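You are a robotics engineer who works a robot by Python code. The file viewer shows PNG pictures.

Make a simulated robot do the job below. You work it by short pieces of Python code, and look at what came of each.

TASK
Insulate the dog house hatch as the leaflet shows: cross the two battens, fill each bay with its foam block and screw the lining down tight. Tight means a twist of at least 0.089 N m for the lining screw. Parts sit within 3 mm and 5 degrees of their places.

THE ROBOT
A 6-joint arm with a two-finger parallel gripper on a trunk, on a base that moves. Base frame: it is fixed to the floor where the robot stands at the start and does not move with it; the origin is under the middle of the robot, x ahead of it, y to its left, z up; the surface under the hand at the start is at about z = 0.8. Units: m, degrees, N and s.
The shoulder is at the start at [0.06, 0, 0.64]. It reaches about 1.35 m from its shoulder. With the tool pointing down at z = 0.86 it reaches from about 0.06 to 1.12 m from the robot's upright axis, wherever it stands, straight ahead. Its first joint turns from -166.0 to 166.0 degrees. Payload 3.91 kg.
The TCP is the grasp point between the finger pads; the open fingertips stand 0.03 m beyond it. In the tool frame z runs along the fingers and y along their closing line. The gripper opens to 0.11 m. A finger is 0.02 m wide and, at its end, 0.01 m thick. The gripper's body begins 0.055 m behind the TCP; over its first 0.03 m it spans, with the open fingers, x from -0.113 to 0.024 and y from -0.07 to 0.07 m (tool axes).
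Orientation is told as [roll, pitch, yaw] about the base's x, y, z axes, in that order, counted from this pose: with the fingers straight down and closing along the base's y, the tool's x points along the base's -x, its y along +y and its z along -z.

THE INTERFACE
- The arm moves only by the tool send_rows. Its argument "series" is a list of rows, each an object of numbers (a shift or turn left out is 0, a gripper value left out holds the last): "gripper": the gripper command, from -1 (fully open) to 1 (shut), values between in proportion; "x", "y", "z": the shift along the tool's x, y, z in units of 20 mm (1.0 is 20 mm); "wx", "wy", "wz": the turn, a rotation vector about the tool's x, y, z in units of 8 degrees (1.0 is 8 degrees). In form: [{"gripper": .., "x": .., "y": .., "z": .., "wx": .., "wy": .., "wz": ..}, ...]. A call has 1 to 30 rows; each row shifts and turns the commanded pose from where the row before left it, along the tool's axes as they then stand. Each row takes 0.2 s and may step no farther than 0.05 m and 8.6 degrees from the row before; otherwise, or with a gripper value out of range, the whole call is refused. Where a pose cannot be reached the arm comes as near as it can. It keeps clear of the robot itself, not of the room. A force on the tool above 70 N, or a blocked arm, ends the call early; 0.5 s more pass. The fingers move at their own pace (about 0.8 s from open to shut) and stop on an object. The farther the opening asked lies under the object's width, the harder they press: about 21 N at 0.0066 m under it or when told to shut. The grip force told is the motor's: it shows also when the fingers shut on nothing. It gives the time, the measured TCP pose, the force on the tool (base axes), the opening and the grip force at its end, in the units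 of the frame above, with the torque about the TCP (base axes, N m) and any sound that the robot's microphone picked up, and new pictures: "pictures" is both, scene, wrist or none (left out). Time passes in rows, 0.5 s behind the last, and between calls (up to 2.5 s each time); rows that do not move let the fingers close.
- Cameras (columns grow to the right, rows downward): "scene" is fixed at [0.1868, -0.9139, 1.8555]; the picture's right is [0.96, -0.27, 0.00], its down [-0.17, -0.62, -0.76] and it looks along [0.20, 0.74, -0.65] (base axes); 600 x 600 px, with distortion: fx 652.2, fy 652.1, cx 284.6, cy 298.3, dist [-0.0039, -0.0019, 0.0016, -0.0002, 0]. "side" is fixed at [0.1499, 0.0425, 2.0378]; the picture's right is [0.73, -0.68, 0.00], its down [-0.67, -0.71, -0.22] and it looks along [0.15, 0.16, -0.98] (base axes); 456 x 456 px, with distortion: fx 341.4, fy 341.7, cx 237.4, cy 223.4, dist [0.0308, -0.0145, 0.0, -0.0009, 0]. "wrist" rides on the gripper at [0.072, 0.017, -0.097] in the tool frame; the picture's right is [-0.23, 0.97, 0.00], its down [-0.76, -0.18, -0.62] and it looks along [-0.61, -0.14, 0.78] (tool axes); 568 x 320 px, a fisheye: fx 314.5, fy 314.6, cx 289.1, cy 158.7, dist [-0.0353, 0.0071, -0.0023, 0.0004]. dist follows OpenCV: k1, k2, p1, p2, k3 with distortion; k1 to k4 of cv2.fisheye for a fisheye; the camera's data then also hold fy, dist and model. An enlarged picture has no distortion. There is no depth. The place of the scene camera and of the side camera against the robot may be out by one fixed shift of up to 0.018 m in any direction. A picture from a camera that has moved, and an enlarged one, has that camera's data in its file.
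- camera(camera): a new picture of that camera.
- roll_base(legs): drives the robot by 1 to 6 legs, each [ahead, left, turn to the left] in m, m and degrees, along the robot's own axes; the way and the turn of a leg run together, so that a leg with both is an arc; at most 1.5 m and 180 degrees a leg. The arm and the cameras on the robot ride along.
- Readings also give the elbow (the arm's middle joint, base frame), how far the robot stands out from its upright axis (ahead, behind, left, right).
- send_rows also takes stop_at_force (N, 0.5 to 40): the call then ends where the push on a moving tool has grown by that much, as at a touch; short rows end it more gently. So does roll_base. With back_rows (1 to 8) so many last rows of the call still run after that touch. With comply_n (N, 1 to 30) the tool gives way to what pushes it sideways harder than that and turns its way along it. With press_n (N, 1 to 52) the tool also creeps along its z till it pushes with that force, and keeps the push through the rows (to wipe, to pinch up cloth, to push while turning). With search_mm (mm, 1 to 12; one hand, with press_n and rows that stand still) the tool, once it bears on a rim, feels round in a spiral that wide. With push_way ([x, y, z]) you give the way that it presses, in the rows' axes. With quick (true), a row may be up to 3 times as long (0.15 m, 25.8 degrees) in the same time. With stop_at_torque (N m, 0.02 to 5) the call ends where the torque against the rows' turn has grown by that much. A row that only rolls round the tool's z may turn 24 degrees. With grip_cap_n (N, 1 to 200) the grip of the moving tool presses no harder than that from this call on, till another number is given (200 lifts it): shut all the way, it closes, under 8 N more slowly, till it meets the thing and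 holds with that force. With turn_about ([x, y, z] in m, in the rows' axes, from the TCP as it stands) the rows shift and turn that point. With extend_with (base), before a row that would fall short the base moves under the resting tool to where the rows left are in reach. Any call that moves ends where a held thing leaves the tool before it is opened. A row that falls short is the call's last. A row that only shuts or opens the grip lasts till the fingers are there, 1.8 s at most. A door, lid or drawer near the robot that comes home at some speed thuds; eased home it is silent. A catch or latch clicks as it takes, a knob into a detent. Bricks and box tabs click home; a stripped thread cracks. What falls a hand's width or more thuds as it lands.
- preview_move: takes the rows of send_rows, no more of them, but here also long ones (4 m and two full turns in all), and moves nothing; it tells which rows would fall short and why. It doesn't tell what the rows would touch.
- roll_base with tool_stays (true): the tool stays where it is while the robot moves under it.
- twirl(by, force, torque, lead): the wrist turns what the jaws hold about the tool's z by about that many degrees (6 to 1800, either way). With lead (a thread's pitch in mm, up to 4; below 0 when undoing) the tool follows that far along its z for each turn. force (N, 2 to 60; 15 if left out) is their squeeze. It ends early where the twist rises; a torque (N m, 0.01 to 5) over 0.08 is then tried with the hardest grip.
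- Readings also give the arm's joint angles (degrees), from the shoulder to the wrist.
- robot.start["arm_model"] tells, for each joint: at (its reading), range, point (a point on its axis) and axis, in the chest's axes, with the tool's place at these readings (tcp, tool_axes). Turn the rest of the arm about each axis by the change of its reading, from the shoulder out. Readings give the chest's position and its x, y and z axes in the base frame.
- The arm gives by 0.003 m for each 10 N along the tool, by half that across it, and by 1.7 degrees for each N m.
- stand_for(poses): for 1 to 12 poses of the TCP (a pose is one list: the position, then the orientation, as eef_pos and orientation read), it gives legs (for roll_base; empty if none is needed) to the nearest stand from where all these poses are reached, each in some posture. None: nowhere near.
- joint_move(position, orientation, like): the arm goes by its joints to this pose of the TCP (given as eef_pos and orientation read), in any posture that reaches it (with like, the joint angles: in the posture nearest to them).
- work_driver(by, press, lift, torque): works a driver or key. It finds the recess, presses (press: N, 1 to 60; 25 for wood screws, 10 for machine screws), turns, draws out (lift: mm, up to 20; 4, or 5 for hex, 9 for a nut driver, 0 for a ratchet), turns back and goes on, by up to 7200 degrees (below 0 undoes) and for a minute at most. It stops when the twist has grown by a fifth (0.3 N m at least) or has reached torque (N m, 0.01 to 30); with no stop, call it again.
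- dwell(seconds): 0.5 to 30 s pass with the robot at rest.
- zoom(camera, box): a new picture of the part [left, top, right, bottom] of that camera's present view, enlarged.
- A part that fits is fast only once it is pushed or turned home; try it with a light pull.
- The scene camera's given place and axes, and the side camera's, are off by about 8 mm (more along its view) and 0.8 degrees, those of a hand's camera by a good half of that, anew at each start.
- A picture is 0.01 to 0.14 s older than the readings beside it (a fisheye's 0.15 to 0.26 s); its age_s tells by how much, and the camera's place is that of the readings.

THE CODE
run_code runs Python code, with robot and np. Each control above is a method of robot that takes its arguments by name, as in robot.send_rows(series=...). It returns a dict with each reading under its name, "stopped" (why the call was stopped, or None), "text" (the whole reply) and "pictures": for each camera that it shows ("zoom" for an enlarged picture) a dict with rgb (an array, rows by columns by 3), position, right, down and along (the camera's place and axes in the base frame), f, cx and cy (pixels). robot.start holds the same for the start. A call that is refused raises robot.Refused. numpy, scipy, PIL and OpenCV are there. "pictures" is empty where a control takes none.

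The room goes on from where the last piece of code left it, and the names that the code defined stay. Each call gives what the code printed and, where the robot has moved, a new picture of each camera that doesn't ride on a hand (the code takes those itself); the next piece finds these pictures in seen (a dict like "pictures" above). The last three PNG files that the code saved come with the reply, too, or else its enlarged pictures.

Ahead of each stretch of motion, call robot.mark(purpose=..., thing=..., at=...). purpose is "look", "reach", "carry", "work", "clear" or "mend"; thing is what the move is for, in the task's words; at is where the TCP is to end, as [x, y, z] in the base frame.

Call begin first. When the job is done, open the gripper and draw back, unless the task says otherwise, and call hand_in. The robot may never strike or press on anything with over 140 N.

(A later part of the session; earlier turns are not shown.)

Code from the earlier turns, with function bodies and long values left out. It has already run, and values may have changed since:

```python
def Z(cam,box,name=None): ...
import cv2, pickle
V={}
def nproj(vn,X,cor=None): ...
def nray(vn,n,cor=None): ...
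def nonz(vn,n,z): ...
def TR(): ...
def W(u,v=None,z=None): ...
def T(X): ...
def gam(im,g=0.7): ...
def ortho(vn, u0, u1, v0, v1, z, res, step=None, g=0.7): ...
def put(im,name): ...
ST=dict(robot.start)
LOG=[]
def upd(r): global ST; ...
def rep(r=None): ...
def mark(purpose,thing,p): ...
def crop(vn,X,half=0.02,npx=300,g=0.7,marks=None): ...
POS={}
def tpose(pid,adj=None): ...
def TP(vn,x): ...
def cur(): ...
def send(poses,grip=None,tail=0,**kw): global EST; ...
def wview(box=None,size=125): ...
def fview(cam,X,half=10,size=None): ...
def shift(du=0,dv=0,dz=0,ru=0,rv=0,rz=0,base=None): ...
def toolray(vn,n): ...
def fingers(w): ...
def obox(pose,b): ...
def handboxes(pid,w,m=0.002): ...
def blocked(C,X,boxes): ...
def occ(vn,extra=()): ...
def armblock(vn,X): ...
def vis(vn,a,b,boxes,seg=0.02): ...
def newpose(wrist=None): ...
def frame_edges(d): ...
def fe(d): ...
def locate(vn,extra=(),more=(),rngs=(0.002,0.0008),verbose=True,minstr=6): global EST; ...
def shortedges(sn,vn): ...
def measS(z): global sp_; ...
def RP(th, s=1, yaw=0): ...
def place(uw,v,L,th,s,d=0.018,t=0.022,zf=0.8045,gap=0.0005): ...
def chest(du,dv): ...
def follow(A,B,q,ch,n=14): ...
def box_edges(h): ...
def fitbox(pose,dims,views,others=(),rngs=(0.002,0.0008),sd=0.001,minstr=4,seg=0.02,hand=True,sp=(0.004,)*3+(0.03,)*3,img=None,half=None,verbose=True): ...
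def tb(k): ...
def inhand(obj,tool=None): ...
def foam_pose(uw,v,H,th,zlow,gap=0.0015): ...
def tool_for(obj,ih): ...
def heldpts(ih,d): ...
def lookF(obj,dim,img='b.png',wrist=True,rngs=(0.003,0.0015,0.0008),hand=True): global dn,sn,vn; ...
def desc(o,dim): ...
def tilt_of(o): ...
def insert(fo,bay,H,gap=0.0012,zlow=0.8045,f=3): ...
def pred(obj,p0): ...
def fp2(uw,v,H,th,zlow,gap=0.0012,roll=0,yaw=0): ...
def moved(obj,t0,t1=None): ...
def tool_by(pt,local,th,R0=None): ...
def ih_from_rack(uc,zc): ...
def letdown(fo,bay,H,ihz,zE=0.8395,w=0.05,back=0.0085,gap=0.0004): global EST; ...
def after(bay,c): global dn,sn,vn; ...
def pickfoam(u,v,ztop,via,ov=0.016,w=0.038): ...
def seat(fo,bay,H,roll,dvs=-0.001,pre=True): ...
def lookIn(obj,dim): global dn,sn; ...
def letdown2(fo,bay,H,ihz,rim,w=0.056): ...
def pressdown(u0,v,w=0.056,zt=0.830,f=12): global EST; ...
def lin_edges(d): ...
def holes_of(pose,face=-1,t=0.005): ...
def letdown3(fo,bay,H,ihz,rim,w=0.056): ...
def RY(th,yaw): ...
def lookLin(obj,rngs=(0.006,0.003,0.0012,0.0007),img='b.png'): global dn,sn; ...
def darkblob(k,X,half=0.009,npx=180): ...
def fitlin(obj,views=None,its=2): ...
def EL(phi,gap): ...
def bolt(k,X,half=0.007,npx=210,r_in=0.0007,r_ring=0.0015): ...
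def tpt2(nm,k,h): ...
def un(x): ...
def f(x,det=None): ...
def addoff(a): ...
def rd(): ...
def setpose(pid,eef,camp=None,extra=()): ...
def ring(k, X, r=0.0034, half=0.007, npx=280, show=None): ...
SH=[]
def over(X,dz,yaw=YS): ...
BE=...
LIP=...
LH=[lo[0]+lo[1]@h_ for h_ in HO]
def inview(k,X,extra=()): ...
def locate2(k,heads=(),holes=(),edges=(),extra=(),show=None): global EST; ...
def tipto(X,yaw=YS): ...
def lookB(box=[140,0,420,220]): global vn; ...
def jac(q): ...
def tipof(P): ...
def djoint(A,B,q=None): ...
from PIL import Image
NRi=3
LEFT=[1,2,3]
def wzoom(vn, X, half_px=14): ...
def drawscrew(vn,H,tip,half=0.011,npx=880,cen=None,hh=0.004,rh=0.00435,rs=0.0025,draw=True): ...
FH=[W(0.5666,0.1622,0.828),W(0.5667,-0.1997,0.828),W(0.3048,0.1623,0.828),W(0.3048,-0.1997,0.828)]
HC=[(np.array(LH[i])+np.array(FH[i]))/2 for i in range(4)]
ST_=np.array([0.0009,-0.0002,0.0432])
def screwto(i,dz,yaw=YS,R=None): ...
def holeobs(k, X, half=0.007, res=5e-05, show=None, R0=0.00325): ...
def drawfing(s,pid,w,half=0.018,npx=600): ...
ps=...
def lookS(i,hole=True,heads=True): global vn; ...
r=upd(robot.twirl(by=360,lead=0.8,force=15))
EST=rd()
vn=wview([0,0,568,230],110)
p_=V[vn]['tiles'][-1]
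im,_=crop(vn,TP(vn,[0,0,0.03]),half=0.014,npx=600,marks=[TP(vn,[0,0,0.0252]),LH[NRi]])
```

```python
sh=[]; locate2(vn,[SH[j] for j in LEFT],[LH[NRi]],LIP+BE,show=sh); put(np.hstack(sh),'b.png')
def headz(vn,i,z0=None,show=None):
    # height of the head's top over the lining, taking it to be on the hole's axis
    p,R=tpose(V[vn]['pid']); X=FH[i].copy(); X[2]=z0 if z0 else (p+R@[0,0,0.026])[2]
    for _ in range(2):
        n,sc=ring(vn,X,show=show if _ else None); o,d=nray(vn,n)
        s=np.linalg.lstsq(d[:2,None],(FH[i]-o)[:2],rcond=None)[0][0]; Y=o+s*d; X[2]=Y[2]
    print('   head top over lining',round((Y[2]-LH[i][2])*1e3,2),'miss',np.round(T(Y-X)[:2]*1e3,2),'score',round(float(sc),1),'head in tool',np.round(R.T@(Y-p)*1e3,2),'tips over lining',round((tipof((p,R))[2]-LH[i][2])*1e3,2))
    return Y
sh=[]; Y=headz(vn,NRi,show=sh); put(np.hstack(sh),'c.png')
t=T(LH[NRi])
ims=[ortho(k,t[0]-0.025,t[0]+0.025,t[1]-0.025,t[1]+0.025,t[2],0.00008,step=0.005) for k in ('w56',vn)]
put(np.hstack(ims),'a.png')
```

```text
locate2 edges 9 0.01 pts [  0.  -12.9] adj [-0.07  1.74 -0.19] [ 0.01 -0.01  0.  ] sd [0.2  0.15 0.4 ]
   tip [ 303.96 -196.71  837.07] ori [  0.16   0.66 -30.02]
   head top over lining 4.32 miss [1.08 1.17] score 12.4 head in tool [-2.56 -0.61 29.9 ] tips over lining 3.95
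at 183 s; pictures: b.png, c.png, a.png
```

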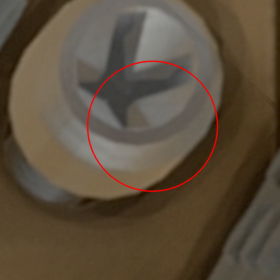

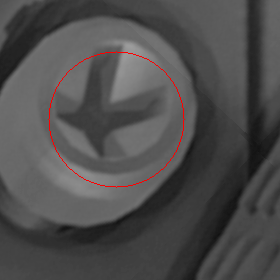

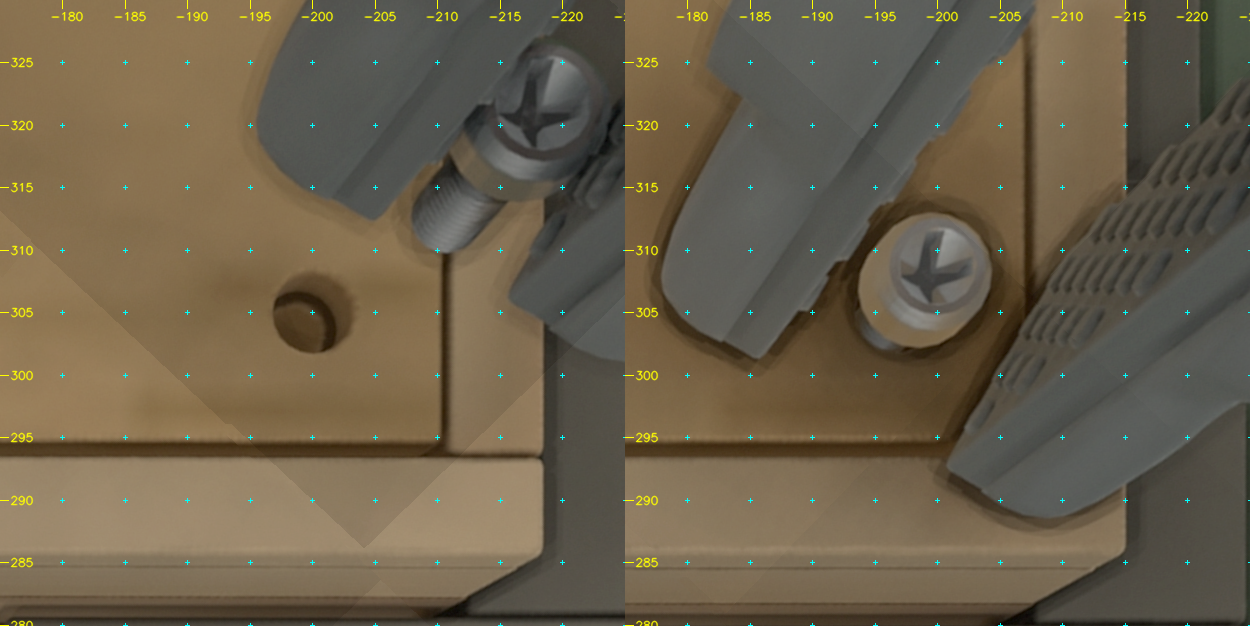

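```python
REF={}
RES=0.0001; HALF=0.032
def orth_hp(k,i):
    t=T(LH[i]); im=ortho(k,t[0]-HALF,t[0]+HALF,t[1]-HALF,t[1]+HALF,t[2],RES,g=1).astype(np.float32)[:640,:640]
    sat=cv2.GaussianBlur((im[...,0]-im[...,2])/(im[...,0]+5),(0,0),2)
    m=cv2.erode((sat>0.2).astype(np.uint8),np.ones((11,11),np.uint8)).astype(np.float32)
    g=np.log(im[...,0]+10); hp=cv2.GaussianBlur(g,(0,0),1.2)-cv2.GaussianBlur(g,(0,0),6)
    return im,hp,m
def setref(k,i):
    im,hp,m=orth_hp(k,i); t=T(LH[i]); y,x=np.mgrid[:640,:640]; U=t[0]+HALF-y*RES; Vv=t[1]+HALF-x*RES
    m=m*((U>0.2875)&(U<0.584)&(Vv>-0.217)&(Vv<0.1795)&(np.hypot(y-320,x-320)>75)); REF[i]=(hp,m.astype(np.float32),im)
def reg(k,i):
    global EST
    pid=V[k]['pid']
    for it in range(2):
        im,hp,m=orth_hp(k,i); h0,m0,_=REF[i]; S=50
        a=(h0*m0)[S:-S,S:-S].astype(np.float32); sc=cv2.matchTemplate((hp*m).astype(np.float32),a,cv2.TM_CCORR)
        j=np.unravel_index(np.argmax(sc),sc.shape); d=np.array(j,float)-S
        if 0<j[0]<2*S and 0<j[1]<2*S:
            for ax,(p_,q_,r_) in enumerate(((sc[j[0]-1,j[1]],sc[j],sc[j[0]+1,j[1]]),(sc[j[0],j[1]-1],sc[j],sc[j[0],j[1]+1]))): d[ax]+=0.5*(p_-r_)/(p_+r_-2*q_)
        POS[pid]['adj']=POS[pid]['adj']+np.r_[TR()@np.array([d[0]*RES,d[1]*RES,0]),0,0,0]
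        if it==0: print('   reg shift',np.round(d*RES*1e3,2),'score',round(float(sc[j]),1))
    EST=tpose(pid)
def headc(k,i,z,show=None):
    # centre of the head's top: radial symmetry of its rim, at height z
    t=T(FH[i]); half=0.008; res=0.00005; im=ortho(k,t[0]-half,t[0]+half,t[1]-half,t[1]+half,z,res,g=1).astype(np.float32)[:320,:320]
    g=cv2.GaussianBlur(np.log(im+10),(0,0),1.2); y,x=np.mgrid[:320,:320]; sc=0
    for ch in (0,2):
        gx=cv2.Sobel(g[...,ch],cv2.CV_32F,1,0)/8; gy=cv2.Sobel(g[...,ch],cv2.CV_32F,0,1)/8; mag=np.hypot(gx,gy)+1e-6; w_=np.minimum(mag,0.012)
        c2=w_*(gx*gx-gy*gy)/mag**2; s2=w_*2*gx*gy/mag**2
        yy,xx=np.mgrid[-75:76,-75:76]; rr=np.hypot(xx,yy)+1e-6; K=np.exp(-((rr-RIM[0]/res)/1.8)**2)+np.exp(-((rr-RIM[1]/res)/1.8)**2)
        sc=sc+cv2.filter2D(c2,-1,(K*(xx*xx-yy*yy)/rr**2).astype(np.float32),borderType=cv2.BORDER_CONSTANT)+cv2.filter2D(s2,-1,(K*2*xx*yy/rr**2).astype(np.float32),borderType=cv2.BORDER_CONSTANT)
    j=np.unravel_index(np.argmax(sc),sc.shape)
    if show is not None:
        o=gam(im.astype(np.uint8))
        for r_ in RIM: cv2.circle(o,(int(j[1]),int(j[0])),int(round(r_/res)),(255,0,0),1,cv2.LINE_AA)
        show.append(o)
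    return nproj(k,W(t[0]+half-j[0]*res,t[1]+half-j[1]*res,z)),sc[j]
RIM=(0.0028,0.0035)
def headz(vn,i,z0=None,show=None):
    p,R=tpose(V[vn]['pid']); z=z0 if z0 else (p+R@[0,0,0.026])[2]
    for _ in range(2):
        n,sc=headc(vn,i,z,show=show if _ else None); o,d=nray(vn,n)
        s=np.linalg.lstsq(d[:2,None],(FH[i]-o)[:2],rcond=None)[0][0]; Y=o+s*d; z=Y[2]
    print('   head top over lining',round((Y[2]-LH[i][2])*1e3,2),'miss',np.round(T(Y-FH[i])[:2]*1e3,2),'score',round(float(sc),1),'head in tool',np.round(R.T@(Y-p)*1e3,2),'tips over lining',round((tipof((p,R))[2]-LH[i][2])*1e3,2))
    return Y
setref('w56',NRi)
def lookT(i,k=None):
    global vn
    if k is None: k=vn=wview([0,0,568,230],110)
    locate2(k,[SH[j] for j in LEFT],[],LIP+BE); reg(k,i); sh=[]; Y=headz(k,i,show=sh); t=T(LH[i])
    print('   axis - hole',np.round(T(tipof(cur())-FH[i])[:2]*1e3,2))
    a=ortho(k,t[0]-0.025,t[0]+0.025,t[1]-0.025,t[1]+0.025,t[2],0.00008,step=0.005)[:625,:625]; put(np.hstack([a,cv2.resize(sh[0],(625,625))]),'a.png'); return Y
POS['61']['adj']=np.zeros(6)
for k in ('w60','w61'): lookT(NRi,k)
```

```text
locate2 edges 10 0.06 pts [] adj [ 0.07 -0.35 -0.13] [-0.05  0.03  0.09] sd [0.28 0.49 0.36]
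   tip [ 305.33 -199.8   839.38] ori [ -0.22  -0.06 -29.75]
   reg shift [-0.04 -4.57] score 316.5
   head top over lining 12.74 miss [-5.02 -5.37] score 17.8 head in tool [ 6.92  0.97 23.81] tips over lining 6.26
   axis - hole [ 0.5  -9.67]
locate2 edges 9 0.02 pts [] adj [-0.16 -1.08  0.23] [-0.04  0.03  0.01] sd [0.35 0.68 0.41]
   tip [ 303.85 -199.56  837.48] ori [  0.09   0.67 -30.02]
   reg shift [-0.   -0.27] score 315.0
   head top over lining 9.15 miss [-0.02 -0.02] score 37.9 head in tool [-0.7   0.56 25.51] tips over lining 4.37
   axis - hole [-0.95 -0.13]
at 183 s; pictures: a.png
```

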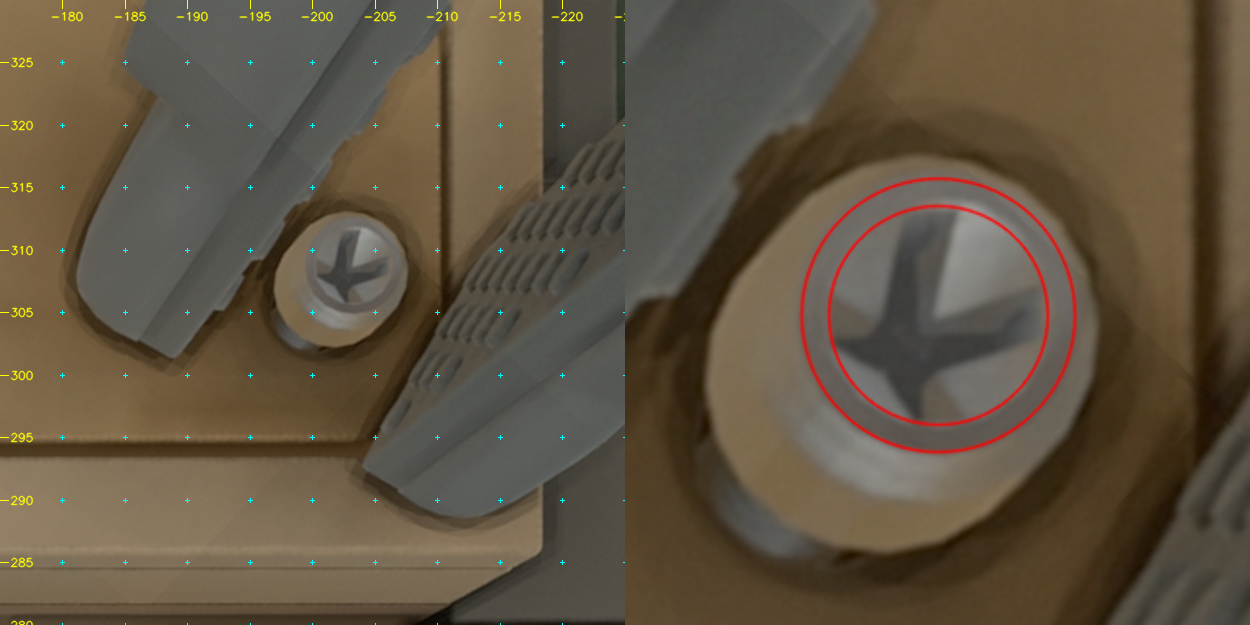

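```python
r=upd(robot.twirl(by=720,lead=0.5,force=15)); EST=rd(); rep(r)
Y=lookT(NRi)
```

```text
t 226.2 stop None | uvz [ 306.  -197.8  866. ] ori(tab) [  0.3    0.9  -31.29] F(tab) [ 0.2  0.3 -0.4] Tq [-0.01 -0.02 -0.02] w 0.0155 gf 0.0 q [27.7, 10.6, 0.0, 99.3, -0.2, 71.0, -18.1]
   extra {'mean force': [0.28, -0.15, -0.13], 'fingers rolled': 720.0, 'strokes': 6}
locate2 edges 8 0.04 pts [] adj [-0.69 -0.9   0.37] [-0.01 -0.    0.01] sd [0.34 0.62 0.41]
   tip [ 304.81 -199.25  834.01] ori [  0.33   0.81 -31.46]
   reg shift [-0.02 -4.01] score 326.1
   head top over lining 16.65 miss [-4.55 -4.71] score 23.7 head in tool [ 6.11  1.01 14.64] tips over lining 0.9
   axis - hole [-0.01 -8.56]
at 226 s; pictures: scene, side, a.png
```

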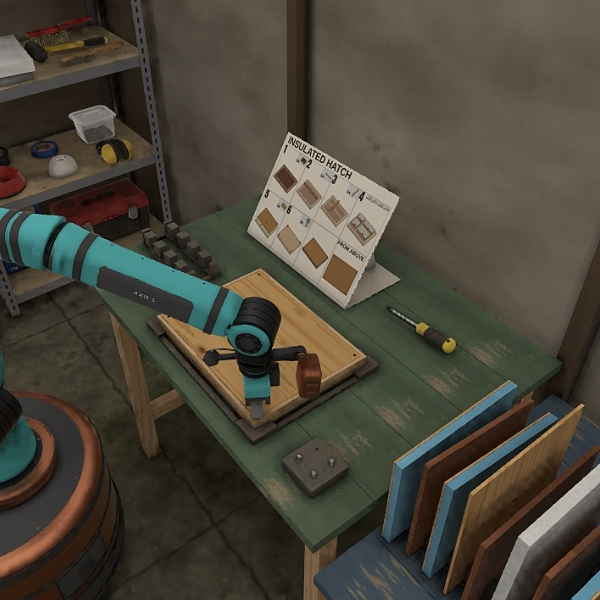

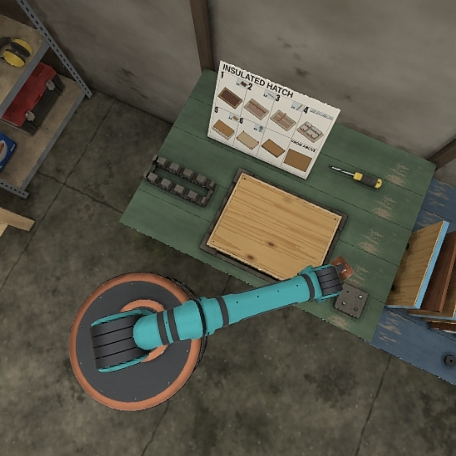

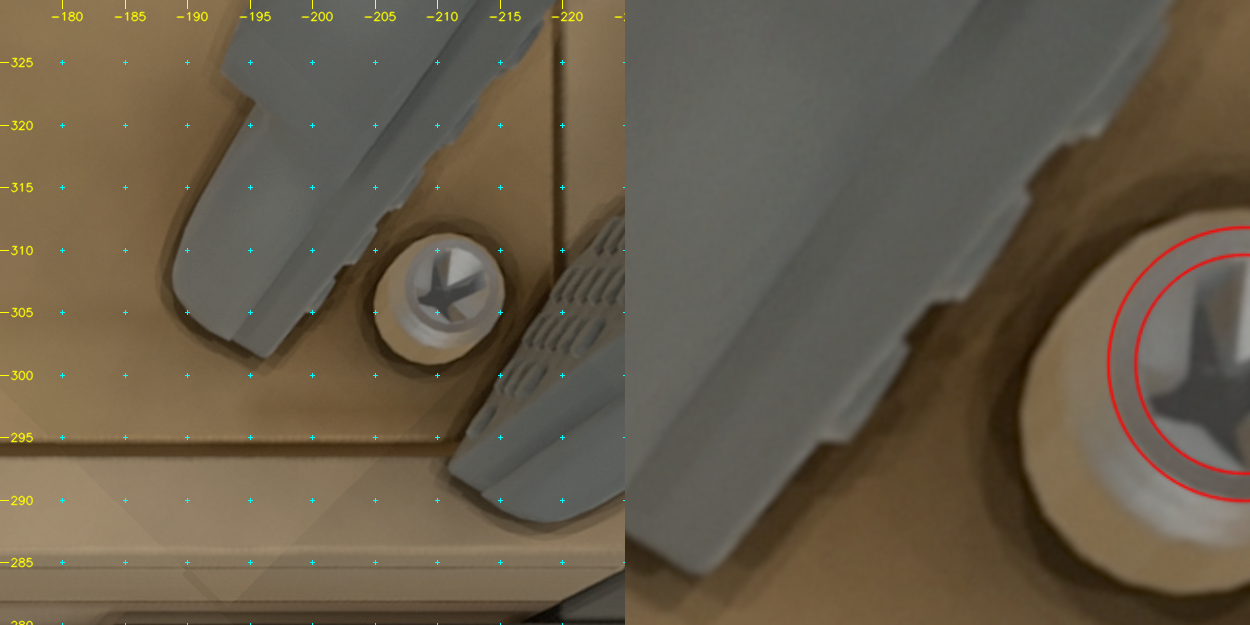

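```python
def reg(k,i,quiet=False):
    global EST
    pid=V[k]['pid']; t=T(LH[i]); y,x=np.mgrid[:640,:640]; U=t[0]+HALF-y*RES; Vv=t[1]+HALF-x*RES
    inU=(U>0.299)&(U<0.573); inV=(Vv>-0.206)&(Vv<0.168)
    for it in range(2):
        im,hp,m=orth_hp(k,i); h0,m0,_=REF[i]; m=m*(np.hypot(y-320,x-320)>60); d=[]; cs=[]
        for ax,sel in ((1,inV),(0,inU)):
            a=(h0*m0*sel).sum(ax)/((m0*sel).sum(ax)+20); b=(hp*m*sel).sum(ax)/((m*sel).sum(ax)+20)
            S=40; sc=np.correlate(b,a[S:-S],'valid'); j=int(np.argmax(sc)); dd=j-S
            if 0<j<2*S: dd+=0.5*(sc[j-1]-sc[j+1])/(sc[j-1]+sc[j+1]-2*sc[j])
            d.append(dd); cs.append(sc[j]/(a@a))
        d=np.array(d)
        POS[pid]['adj']=POS[pid]['adj']+np.r_[TR()@np.array([d[0]*RES,d[1]*RES,0]),0,0,0]
        if it==0: print('   reg shift',np.round(d*RES*1e3,2),'match',np.round(cs,2))
    EST=tpose(pid)
for k in ('w61',vn):
    POS[V[k]['pid']]['adj']=np.zeros(6); lookT(NRi,k)
```

```text
locate2 edges 9 0.02 pts [] adj [-0.16 -1.08  0.23] [-0.04  0.03  0.01] sd [0.35 0.68 0.41]
   tip [ 303.85 -199.56  837.48] ori [  0.09   0.67 -30.02]
   reg shift [ 0.  -0.3] match [0.83 0.64]
   head top over lining 9.21 miss [-0.05 -0.05] score 38.0 head in tool [-0.67  0.55 25.45] tips over lining 4.37
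   axis - hole [-0.95 -0.16]
locate2 edges 8 0.04 pts [] adj [-0.69 -0.9   0.37] [-0.01 -0.    0.01] sd [0.34 0.62 0.41]
   tip [ 304.81 -199.25  834.01] ori [  0.33   0.81 -31.46]
   reg shift [-0.01  0.  ] match [0.82 0.6 ]
   head top over lining 5.81 miss [-0.1 -0.1] score 39.4 head in tool [-0.14 -0.49 25.39] tips over lining 0.9
   axis - hole [-0.    0.45]
at 226 s; pictures: a.png
```

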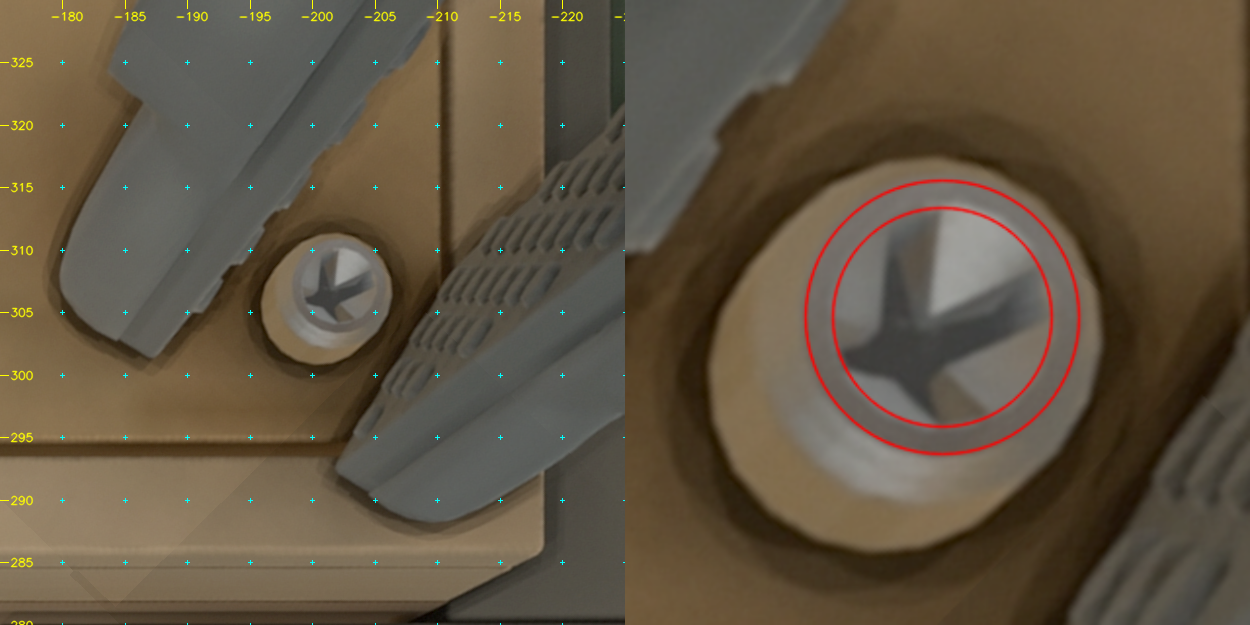

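```python
A=cur(); P=shift(dv=-0.0002,dz=0.0011); print(np.round(djoint(A,P),3))
r=send([P],tail=2); Y=lookT(NRi); print('actual',np.round(djoint(A,cur()),3))
```

```text
[ 0.01  -0.014 -0.101 -0.     0.115 -0.011]
t 226.9 stop None | uvz [ 306.5 -200.4  865.6] ori(tab) [  0.3    1.   -31.29] F(tab) [ 0.1 -0.1  0.1] Tq [ 0.02 -0.03 -0.01] w 0.0155 gf 0.0 q [27.7, 10.6, 0.0, 99.1, -0.2, 71.2, -18.1]
   extra {'mean force': [-0.36, 0.21, -0.07], "joints allow a turn about the tool's z of": [190.0, -150.0]}
locate2 edges 8 0.1 pts [] adj [-1.02 -1.05  0.16] [-0.01  0.    0.02] sd [0.35 0.61 0.41]
   tip [ 304.54 -200.32  834.87] ori [  0.39   0.85 -31.45]
   reg shift [-0.1   0.38] match [0.82 0.62]
   head top over lining 5.79 miss [-0.1 -0.1] score 41.1 head in tool [-0.09  0.28 26.26] tips over lining 1.76
   axis - hole [-0.36 -0.24]
actual [ 0.073  0.024 -0.124  0.042  0.147 -0.094]
at 227 s; pictures: scene, side, a.png
```

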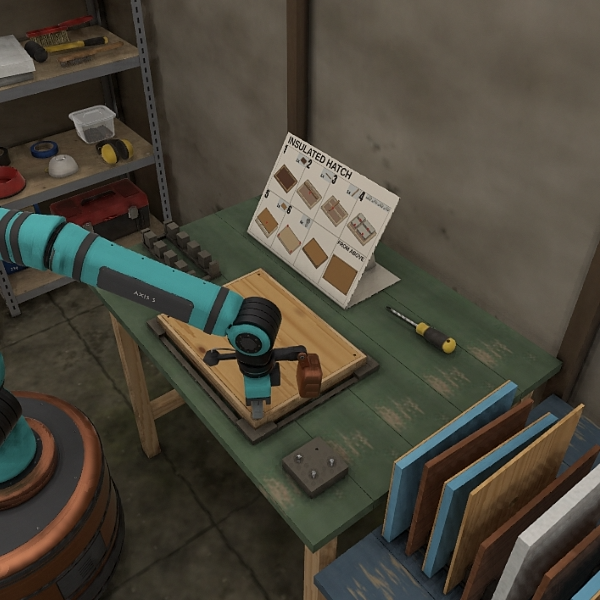

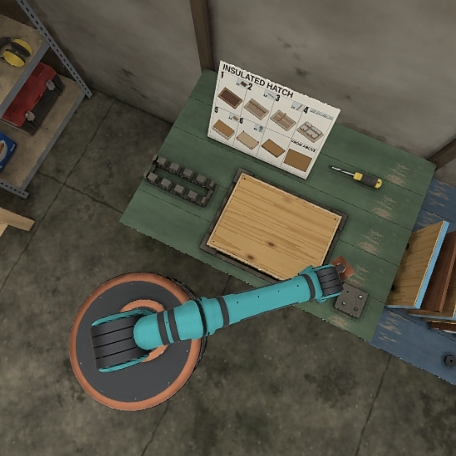

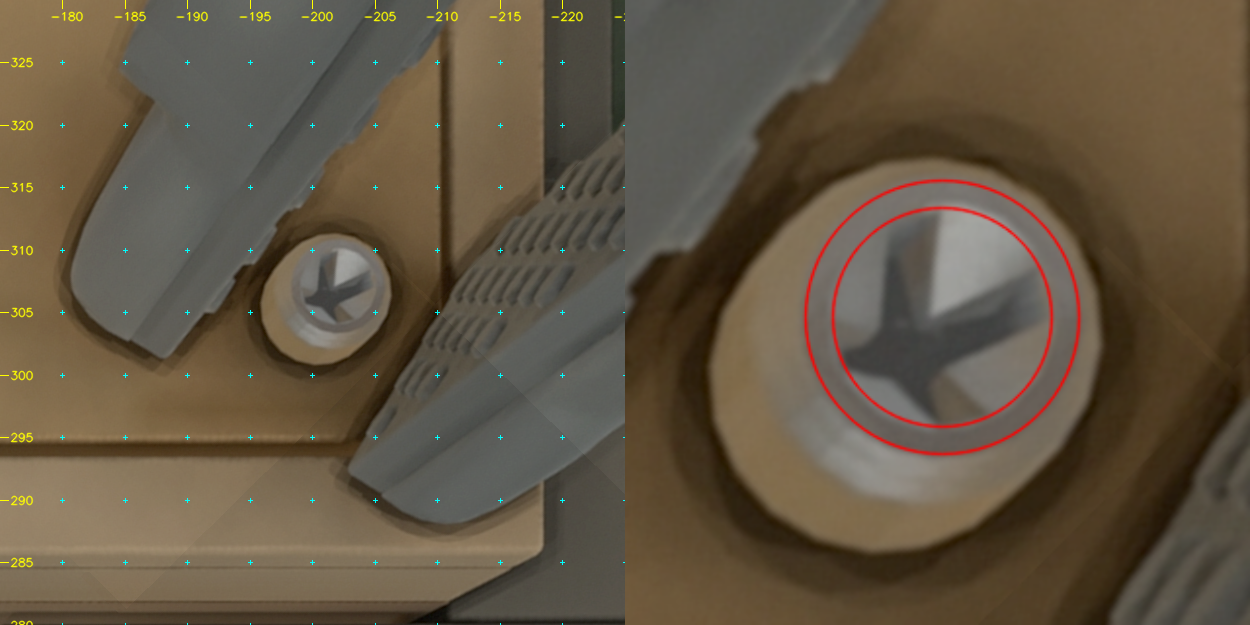

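```python
A=cur(); P=shift(du=0.0002,dz=0.0007); print(np.round(djoint(A,P),3))
r=send([P],tail=2); Y=lookT(NRi); print('actual',np.round(djoint(A,cur()),3))
```

```text
[-0.013 -0.005 -0.069  0.     0.074  0.013]
t 227.6 stop None | uvz [ 305.7 -198.7  866. ] ori(tab) [  0.3    0.9  -31.29] F(tab) [ 0.5 -0.1  0.2] Tq [0. 0. 0.] w 0.0155 gf 0.0 q [27.7, 10.6, 0.0, 99.0, -0.2, 71.2, -18.1]
   extra {'mean force': [-0.1, -0.02, -0.5], "joints allow a turn about the tool's z of": [190.0, -150.0]}
locate2 edges 8 0.04 pts [] adj [-0.05 -1.32  0.63] [-0.03  0.01  0.02] sd [0.39 0.75 0.48]
   tip [ 305.39 -200.38  835.77] ori [  0.36   0.77 -31.46]
   reg shift [0.01 0.1 ] match [0.85 0.64]
   head top over lining 5.8 miss [-0.1 -0.1] score 41.0 head in tool [ 0.9   0.06 27.16] tips over lining 2.65
   axis - hole [ 0.61 -0.58]
actual [-0.045  0.031 -0.136 -0.007  0.027  0.052]
at 228 s; pictures: scene, side, a.png
```

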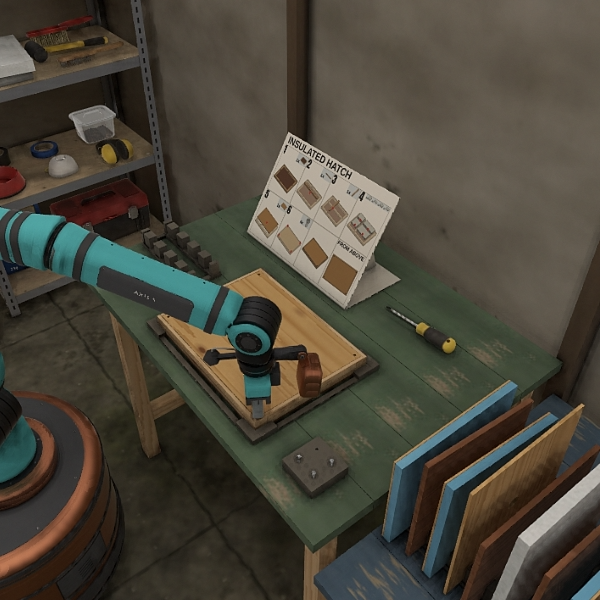

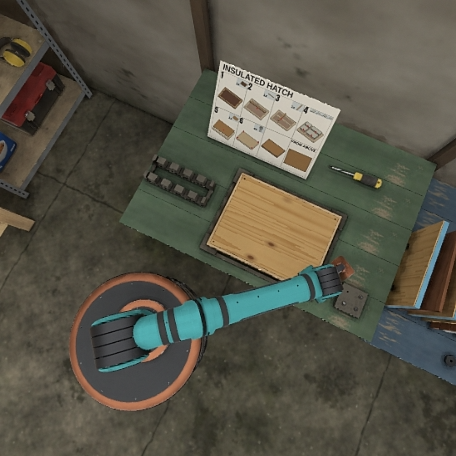

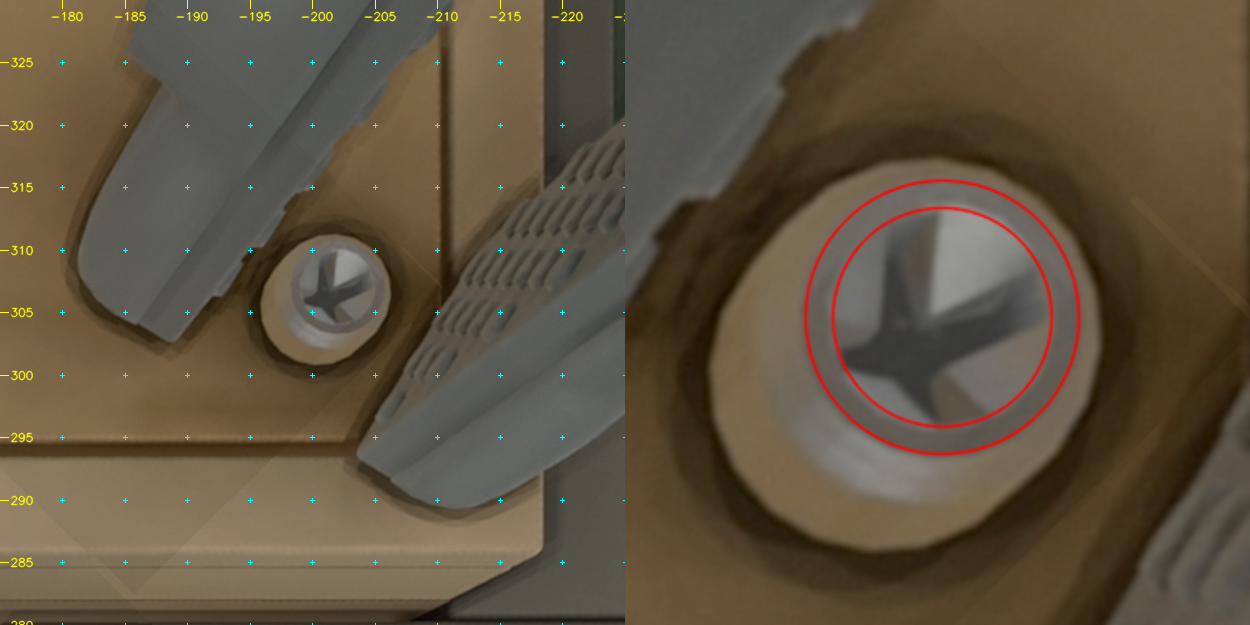

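```python
r=upd(robot.twirl(by=720,lead=1.6,force=15,torque=0.13)); EST=rd(); print(r['text'][-500:]); rep(r)
Y=lookT(NRi)
```

```text
649]
orientation: [0.9, 1.0, -10.5]
ft_force: [0.0, -0.9, 0.0]
mean force: [0.01, -0.06, 0.27]
wrist_torque: [0.05, -0.02, 0.02]
gripper_width: 0.015
finger_force: 0.7
joint angles: [27.9, 10.7, 0.0, 99.1, 0.4, 71.3, -17.8]
elbow: [-0.1069, 0.1753, 1.212]
robot x, y, heading: [-0.3068, 0.2517, -0.3]
stands out: [0.792, 0.305, 0.305, 0.391]
chest position: [-0.2451, 0.2475, 0.6398]
chest axes: [[1.0, -0.0043, -0.001], [0.0043, 1.0, 0.0041], [0.0009, -0.0041, 1.0]]
fingers rolled: 720.0
strokes: 6
t 270.9 stop None | uvz [ 306.6 -199.3  864.9] ori(tab) [  0.9    1.   -32.09] F(tab) [-0.3 -0.8  0. ] Tq [ 0.04 -0.04  0.02] w 0.015 gf 0.7 q [27.9, 10.7, 0.0, 99.1, 0.4, 71.3, -17.8]
   extra {'mean force': [0.01, -0.06, 0.27], 'fingers rolled': 720.0, 'strokes': 6}
locate2 edges 8 0.03 pts [] adj [-0.35 -1.09  0.66] [-0.02  0.    0.02] sd [0.34 0.64 0.42]
   tip [ 305.02 -200.17  834.14] ori [  1.     0.92 -32.22]
   reg shift [ 0.02 -0.04] match [0.84 0.59]
   head top over lining 4.02 miss [-0.15 -0.15] score 43.2 head in tool [ 0.56  0.15 27.31] tips over lining 1.02
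   axis - hole [ 0.24 -0.51]
at 271 s; pictures: scene, side, a.png
```

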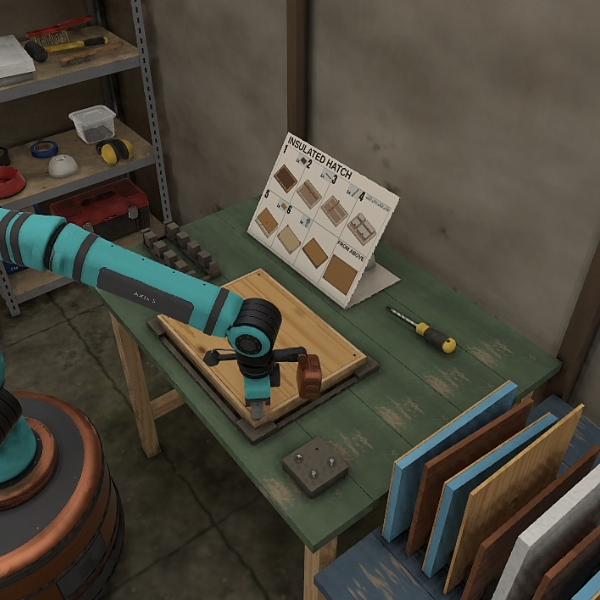

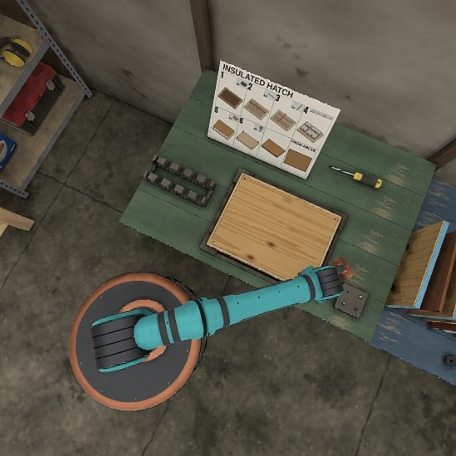

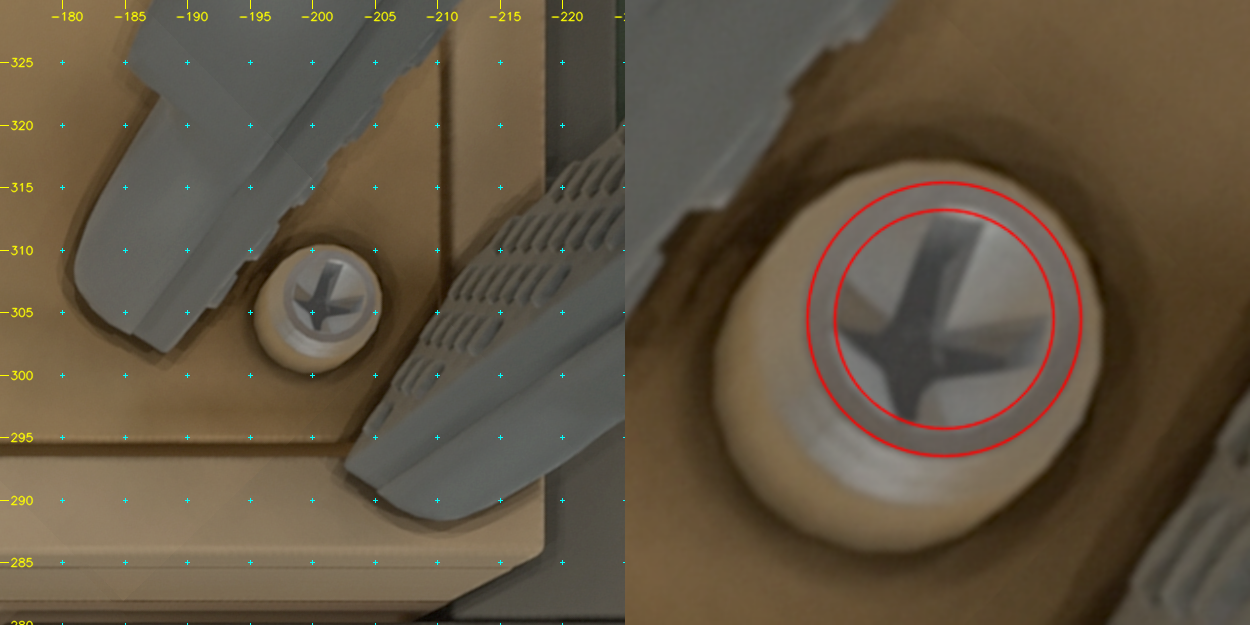

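```python
print(r['text'][:200]); print({k:v for k,v in r.items() if k in('stopped',)})
c=robot.camera(camera='wrist'); print({k:v for k,v in c.items() if k!='pictures'})
tq=np.array([l['wrist_torque'] for l in LOG[-40:]]); print(np.round(tq[:,2],2)); print(tq[:,2].std())
print(robot.start['text'][:3000])
```

```text
time: 270.9
eef_pos: [0.3584, -0.0725, 0.8649]
orientation: [0.9, 1.0, -10.5]
ft_force: [0.0, -0.9, 0.0]
mean force: [0.01, -0.06, 0.27]
wrist_torque: [0.05, -0.02, 0.02]
gripper_width: 0.015
finger_f
{'stopped': None}
{'stopped': None, 'text': 'taken', 'taken': ''}
[ 0.01  0.01 -0.04 -0.01  0.    0.01  0.01  0.02  0.02  0.01  0.01  0.05 -0.01 -0.01 -0.01  0.03 -0.01 -0.01 -0.03 -0.05  0.   -0.01  0.    0.02
 -0.03 -0.02 -0.01  0.02  0.01  0.02  0.01 -0.01  0.01  0.    0.01  0.03 -0.02 -0.01  0.    0.02]
0.019595917942265426
time: 0.0
eef_pos: [0.221, 0.5514, 1.2135]
orientation: [0.2, 0.0, 0.0]
ft_force: [0.5, -0.4, 0.3]
wrist_torque: [0.01, -0.01, 0.03]
gripper_width: 0.1099
finger_force: 0.1
joint angles: [-73.8, 0.9, 0.0, 73.8, -0.1, 105.1, 73.8]
elbow: [0.0728, 0.0543, 1.2331]
robot x, y, heading: [0.0014, 0.0008, -0.0]
stands out: [0.344, 0.305, 0.621, 0.305]
chest position: [0.0621, 0.0008, 0.6375]
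chest axes: [[1.0, 0.0, -0.0015], [0.0, 1.0, -0.002], [0.0015, 0.002, 1.0]]
at 271 s; pictures: none, as the robot has not moved
```

```python
r=upd(robot.send_rows(series=[{'gripper':1.0}],grip_cap_n=200)); rep(r)
r=upd(robot.send_rows(series=[{'wz':2/8}]*10,stop_at_torque=0.14)); rep(r)
tq=[r['wrist_torque'][2]]
for k in range(2):
    r=upd(robot.dwell(seconds=0.5)); tq.append(r['wrist_torque'][2])
print(tq); rep(r); EST=rd()
vn=wview([200,40,380,200],95)
im,_=crop(vn,TP(vn,[0,0,0.027]),half=0.011,npx=600); im0,_=crop('w65',TP('w65',[0,0,0.027]),half=0.011,npx=600); put(np.hstack([im0,im]),'a.png')
```

```text
t 271.5 stop None | uvz [ 306.6 -199.   865. ] ori(tab) [  0.4    0.6  -31.99] F(tab) [-1.2 -1.   0. ] Tq [-0.05  0.01 -0.01] w 0.0077 gf 21.1 q [27.7, 10.5, 0.0, 99.3, 0.0, 70.7, -17.5]
   extra {'mean force': [0.41, -1.02, -0.04], "joints allow a turn about the tool's z of": [190.0, -150.0]}
t 274.0 stop None | uvz [ 306.6 -199.6  864.9] ori(tab) [  0.5    1.1  -52.09] F(tab) [-1.9 -1.2 -0.2] Tq [ 0.01  0.02 -0.02] w 0.0082 gf 20.8 q [27.9, 10.6, 0.0, 99.1, 0.4, 71.1, 2.3]
   extra {"joints allow a turn about the tool's z of": [170.0, -170.0]}
[-0.02, 0.01, 0.02]
t 275.0 stop None | uvz [ 306.6 -199.6  864.9] ori(tab) [  0.5    1.1  -52.09] F(tab) [-1.9 -1.8 -1.1] Tq [-0.02  0.03  0.02] w 0.0082 gf 20.3 q [27.9, 10.6, 0.0, 99.1, 0.4, 71.1, 2.3]
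   extra {'mean force': [-0.85, -1.93, -0.04]}
at 275 s; pictures: scene, side, a.png
```

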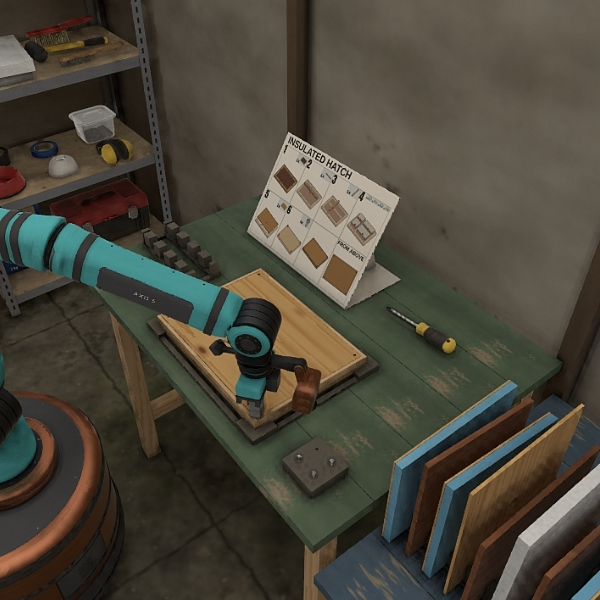

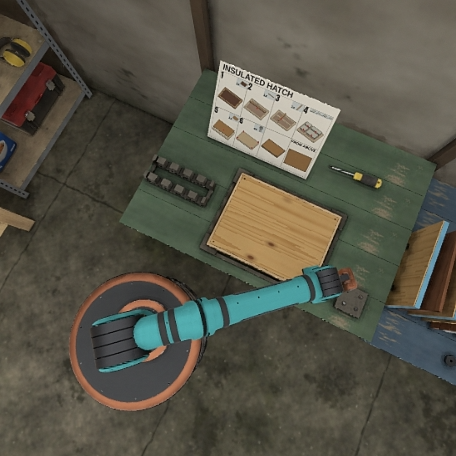

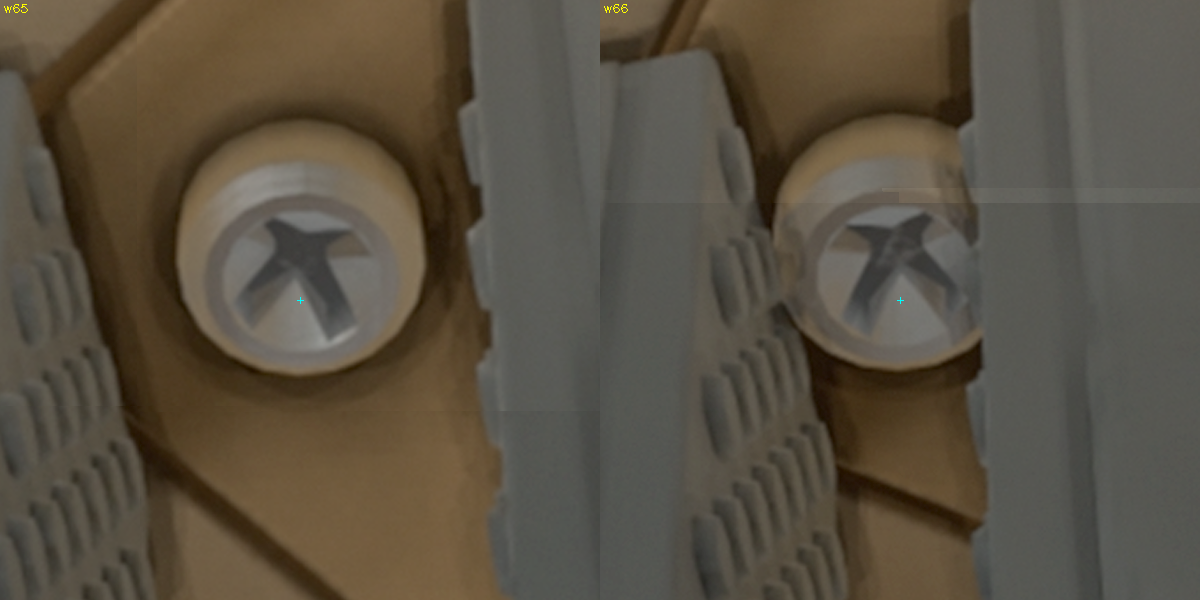

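```python
def headimg(k,i,z,half=0.005,res=0.000025):
    n,sc=headc(k,i,z); X=nonz(k,n,z) if 'nonz' in globals() else None
    t=T(X); return ortho(k,t[0]-half,t[0]+half,t[1]-half,t[1]+half,z,res,g=0.7)[:400,:400]
locate2('w66',[],[],LIP+BE)
ims=[headimg(k,NRi,LH[NRi][2]+h) for k,h in (('w61',0.0092),('w64',0.0058),('w65',0.004),('w66',0.004))]
for im in ims:
    for a in range(0,360,15):
        d=np.array([np.sin(np.radians(a)),-np.cos(np.radians(a))]); cv2.line(im,tuple((200+d*150).astype(int).tolist()),tuple((200+d*(165 if a%45 else 185)).astype(int).tolist()),(255,0,0),1,cv2.LINE_AA)
put(np.vstack([np.hstack(ims[:2]),np.hstack(ims[2:])]),'a.png')
```

```text
locate2 edges 5 0.05 pts [] adj [ 1.14 -0.24  0.19] [ 0.   -0.01 -0.01] sd [0.36 0.68 0.36]
   tip [ 306.77 -200.19  833.53] ori [  0.57   0.95 -52.27]
at 275 s; pictures: a.png
```

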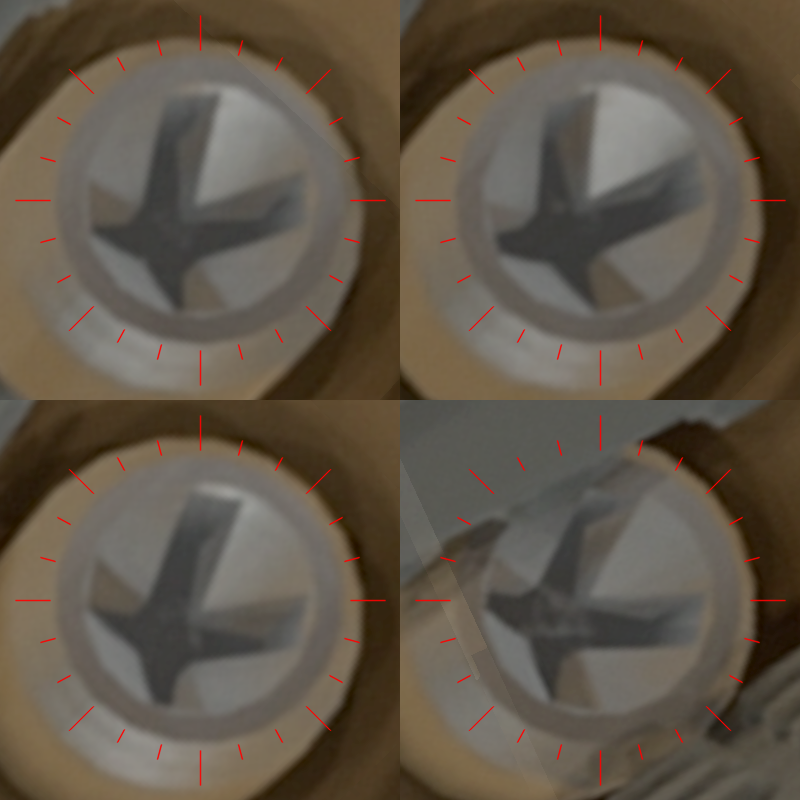

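```python
r=upd(robot.send_rows(series=[{'wz':2/8}]*6,stop_at_torque=0.10)); rep(r); EST=rd()
```

```text
t 276.9 stop None | uvz [ 306.5 -199.5  865.4] ori(tab) [  0.1    1.   -64.19] F(tab) [-0.5 -2.9  0.7] Tq [-0.09  0.07  0.  ] w 0.0075 gf 20.9 q [27.8, 10.6, 0.0, 99.2, 0.2, 71.0, 14.6]
   extra {"joints allow a turn about the tool's z of": [150.0, -180.0]}
at 277 s; pictures: scene, side
```

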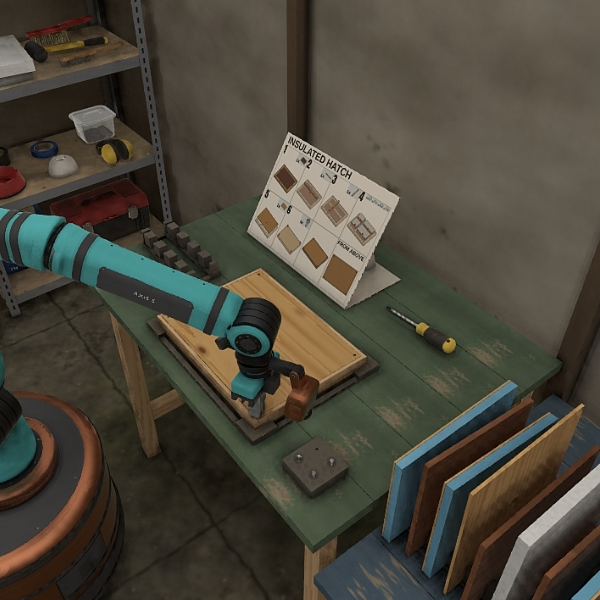

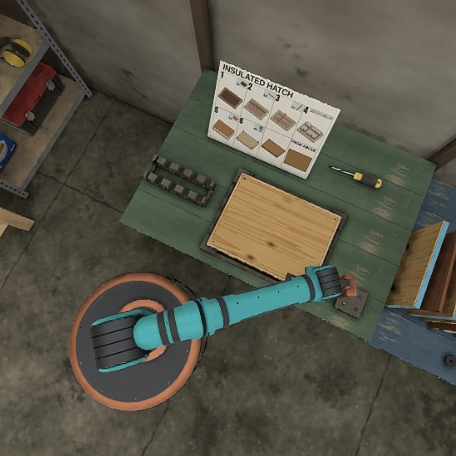

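```python
D0=np.array([W(0.765,-0.09,0.812),W(0.765,-0.32,0.815)])
a=fview('scene',D0,14,size=100); b=fview('side',D0,10,size=76)
ia=ortho(a,0.71,0.82,-0.33,-0.08,0.814,0.0002,step=0.01); ib=ortho(b,0.71,0.82,-0.33,-0.08,0.814,0.0002,step=0.01)
put(np.vstack([ia,ib]),'a.png')
Z('scene',[255,190,345,280],'b.png')
print([k for k in V if k.startswith('w')])
```

```text
['w0', 'w1', 'w2', 'w3', 'w4', 'w5', 'w9', 'w10', 'w11', 'w12', 'w13', 'w15', 'w16', 'w17', 'w23', 'w24', 'w25', 'w27', 'w28', 'w29', 'w30', 'w31', 'w34', 'w35', 'w36', 'w37', 'w40', 'w41', 'w42', 'w43', 'w50', 'w51', 'w52', 'w53', 'w54', 'w55', 'w56', 'w57', 'w58', 'w59', 'w60', 'w61', 'w62', 'w63', 'w64', 'w65', 'w66']
at 277 s; pictures: a.png, b.png
```

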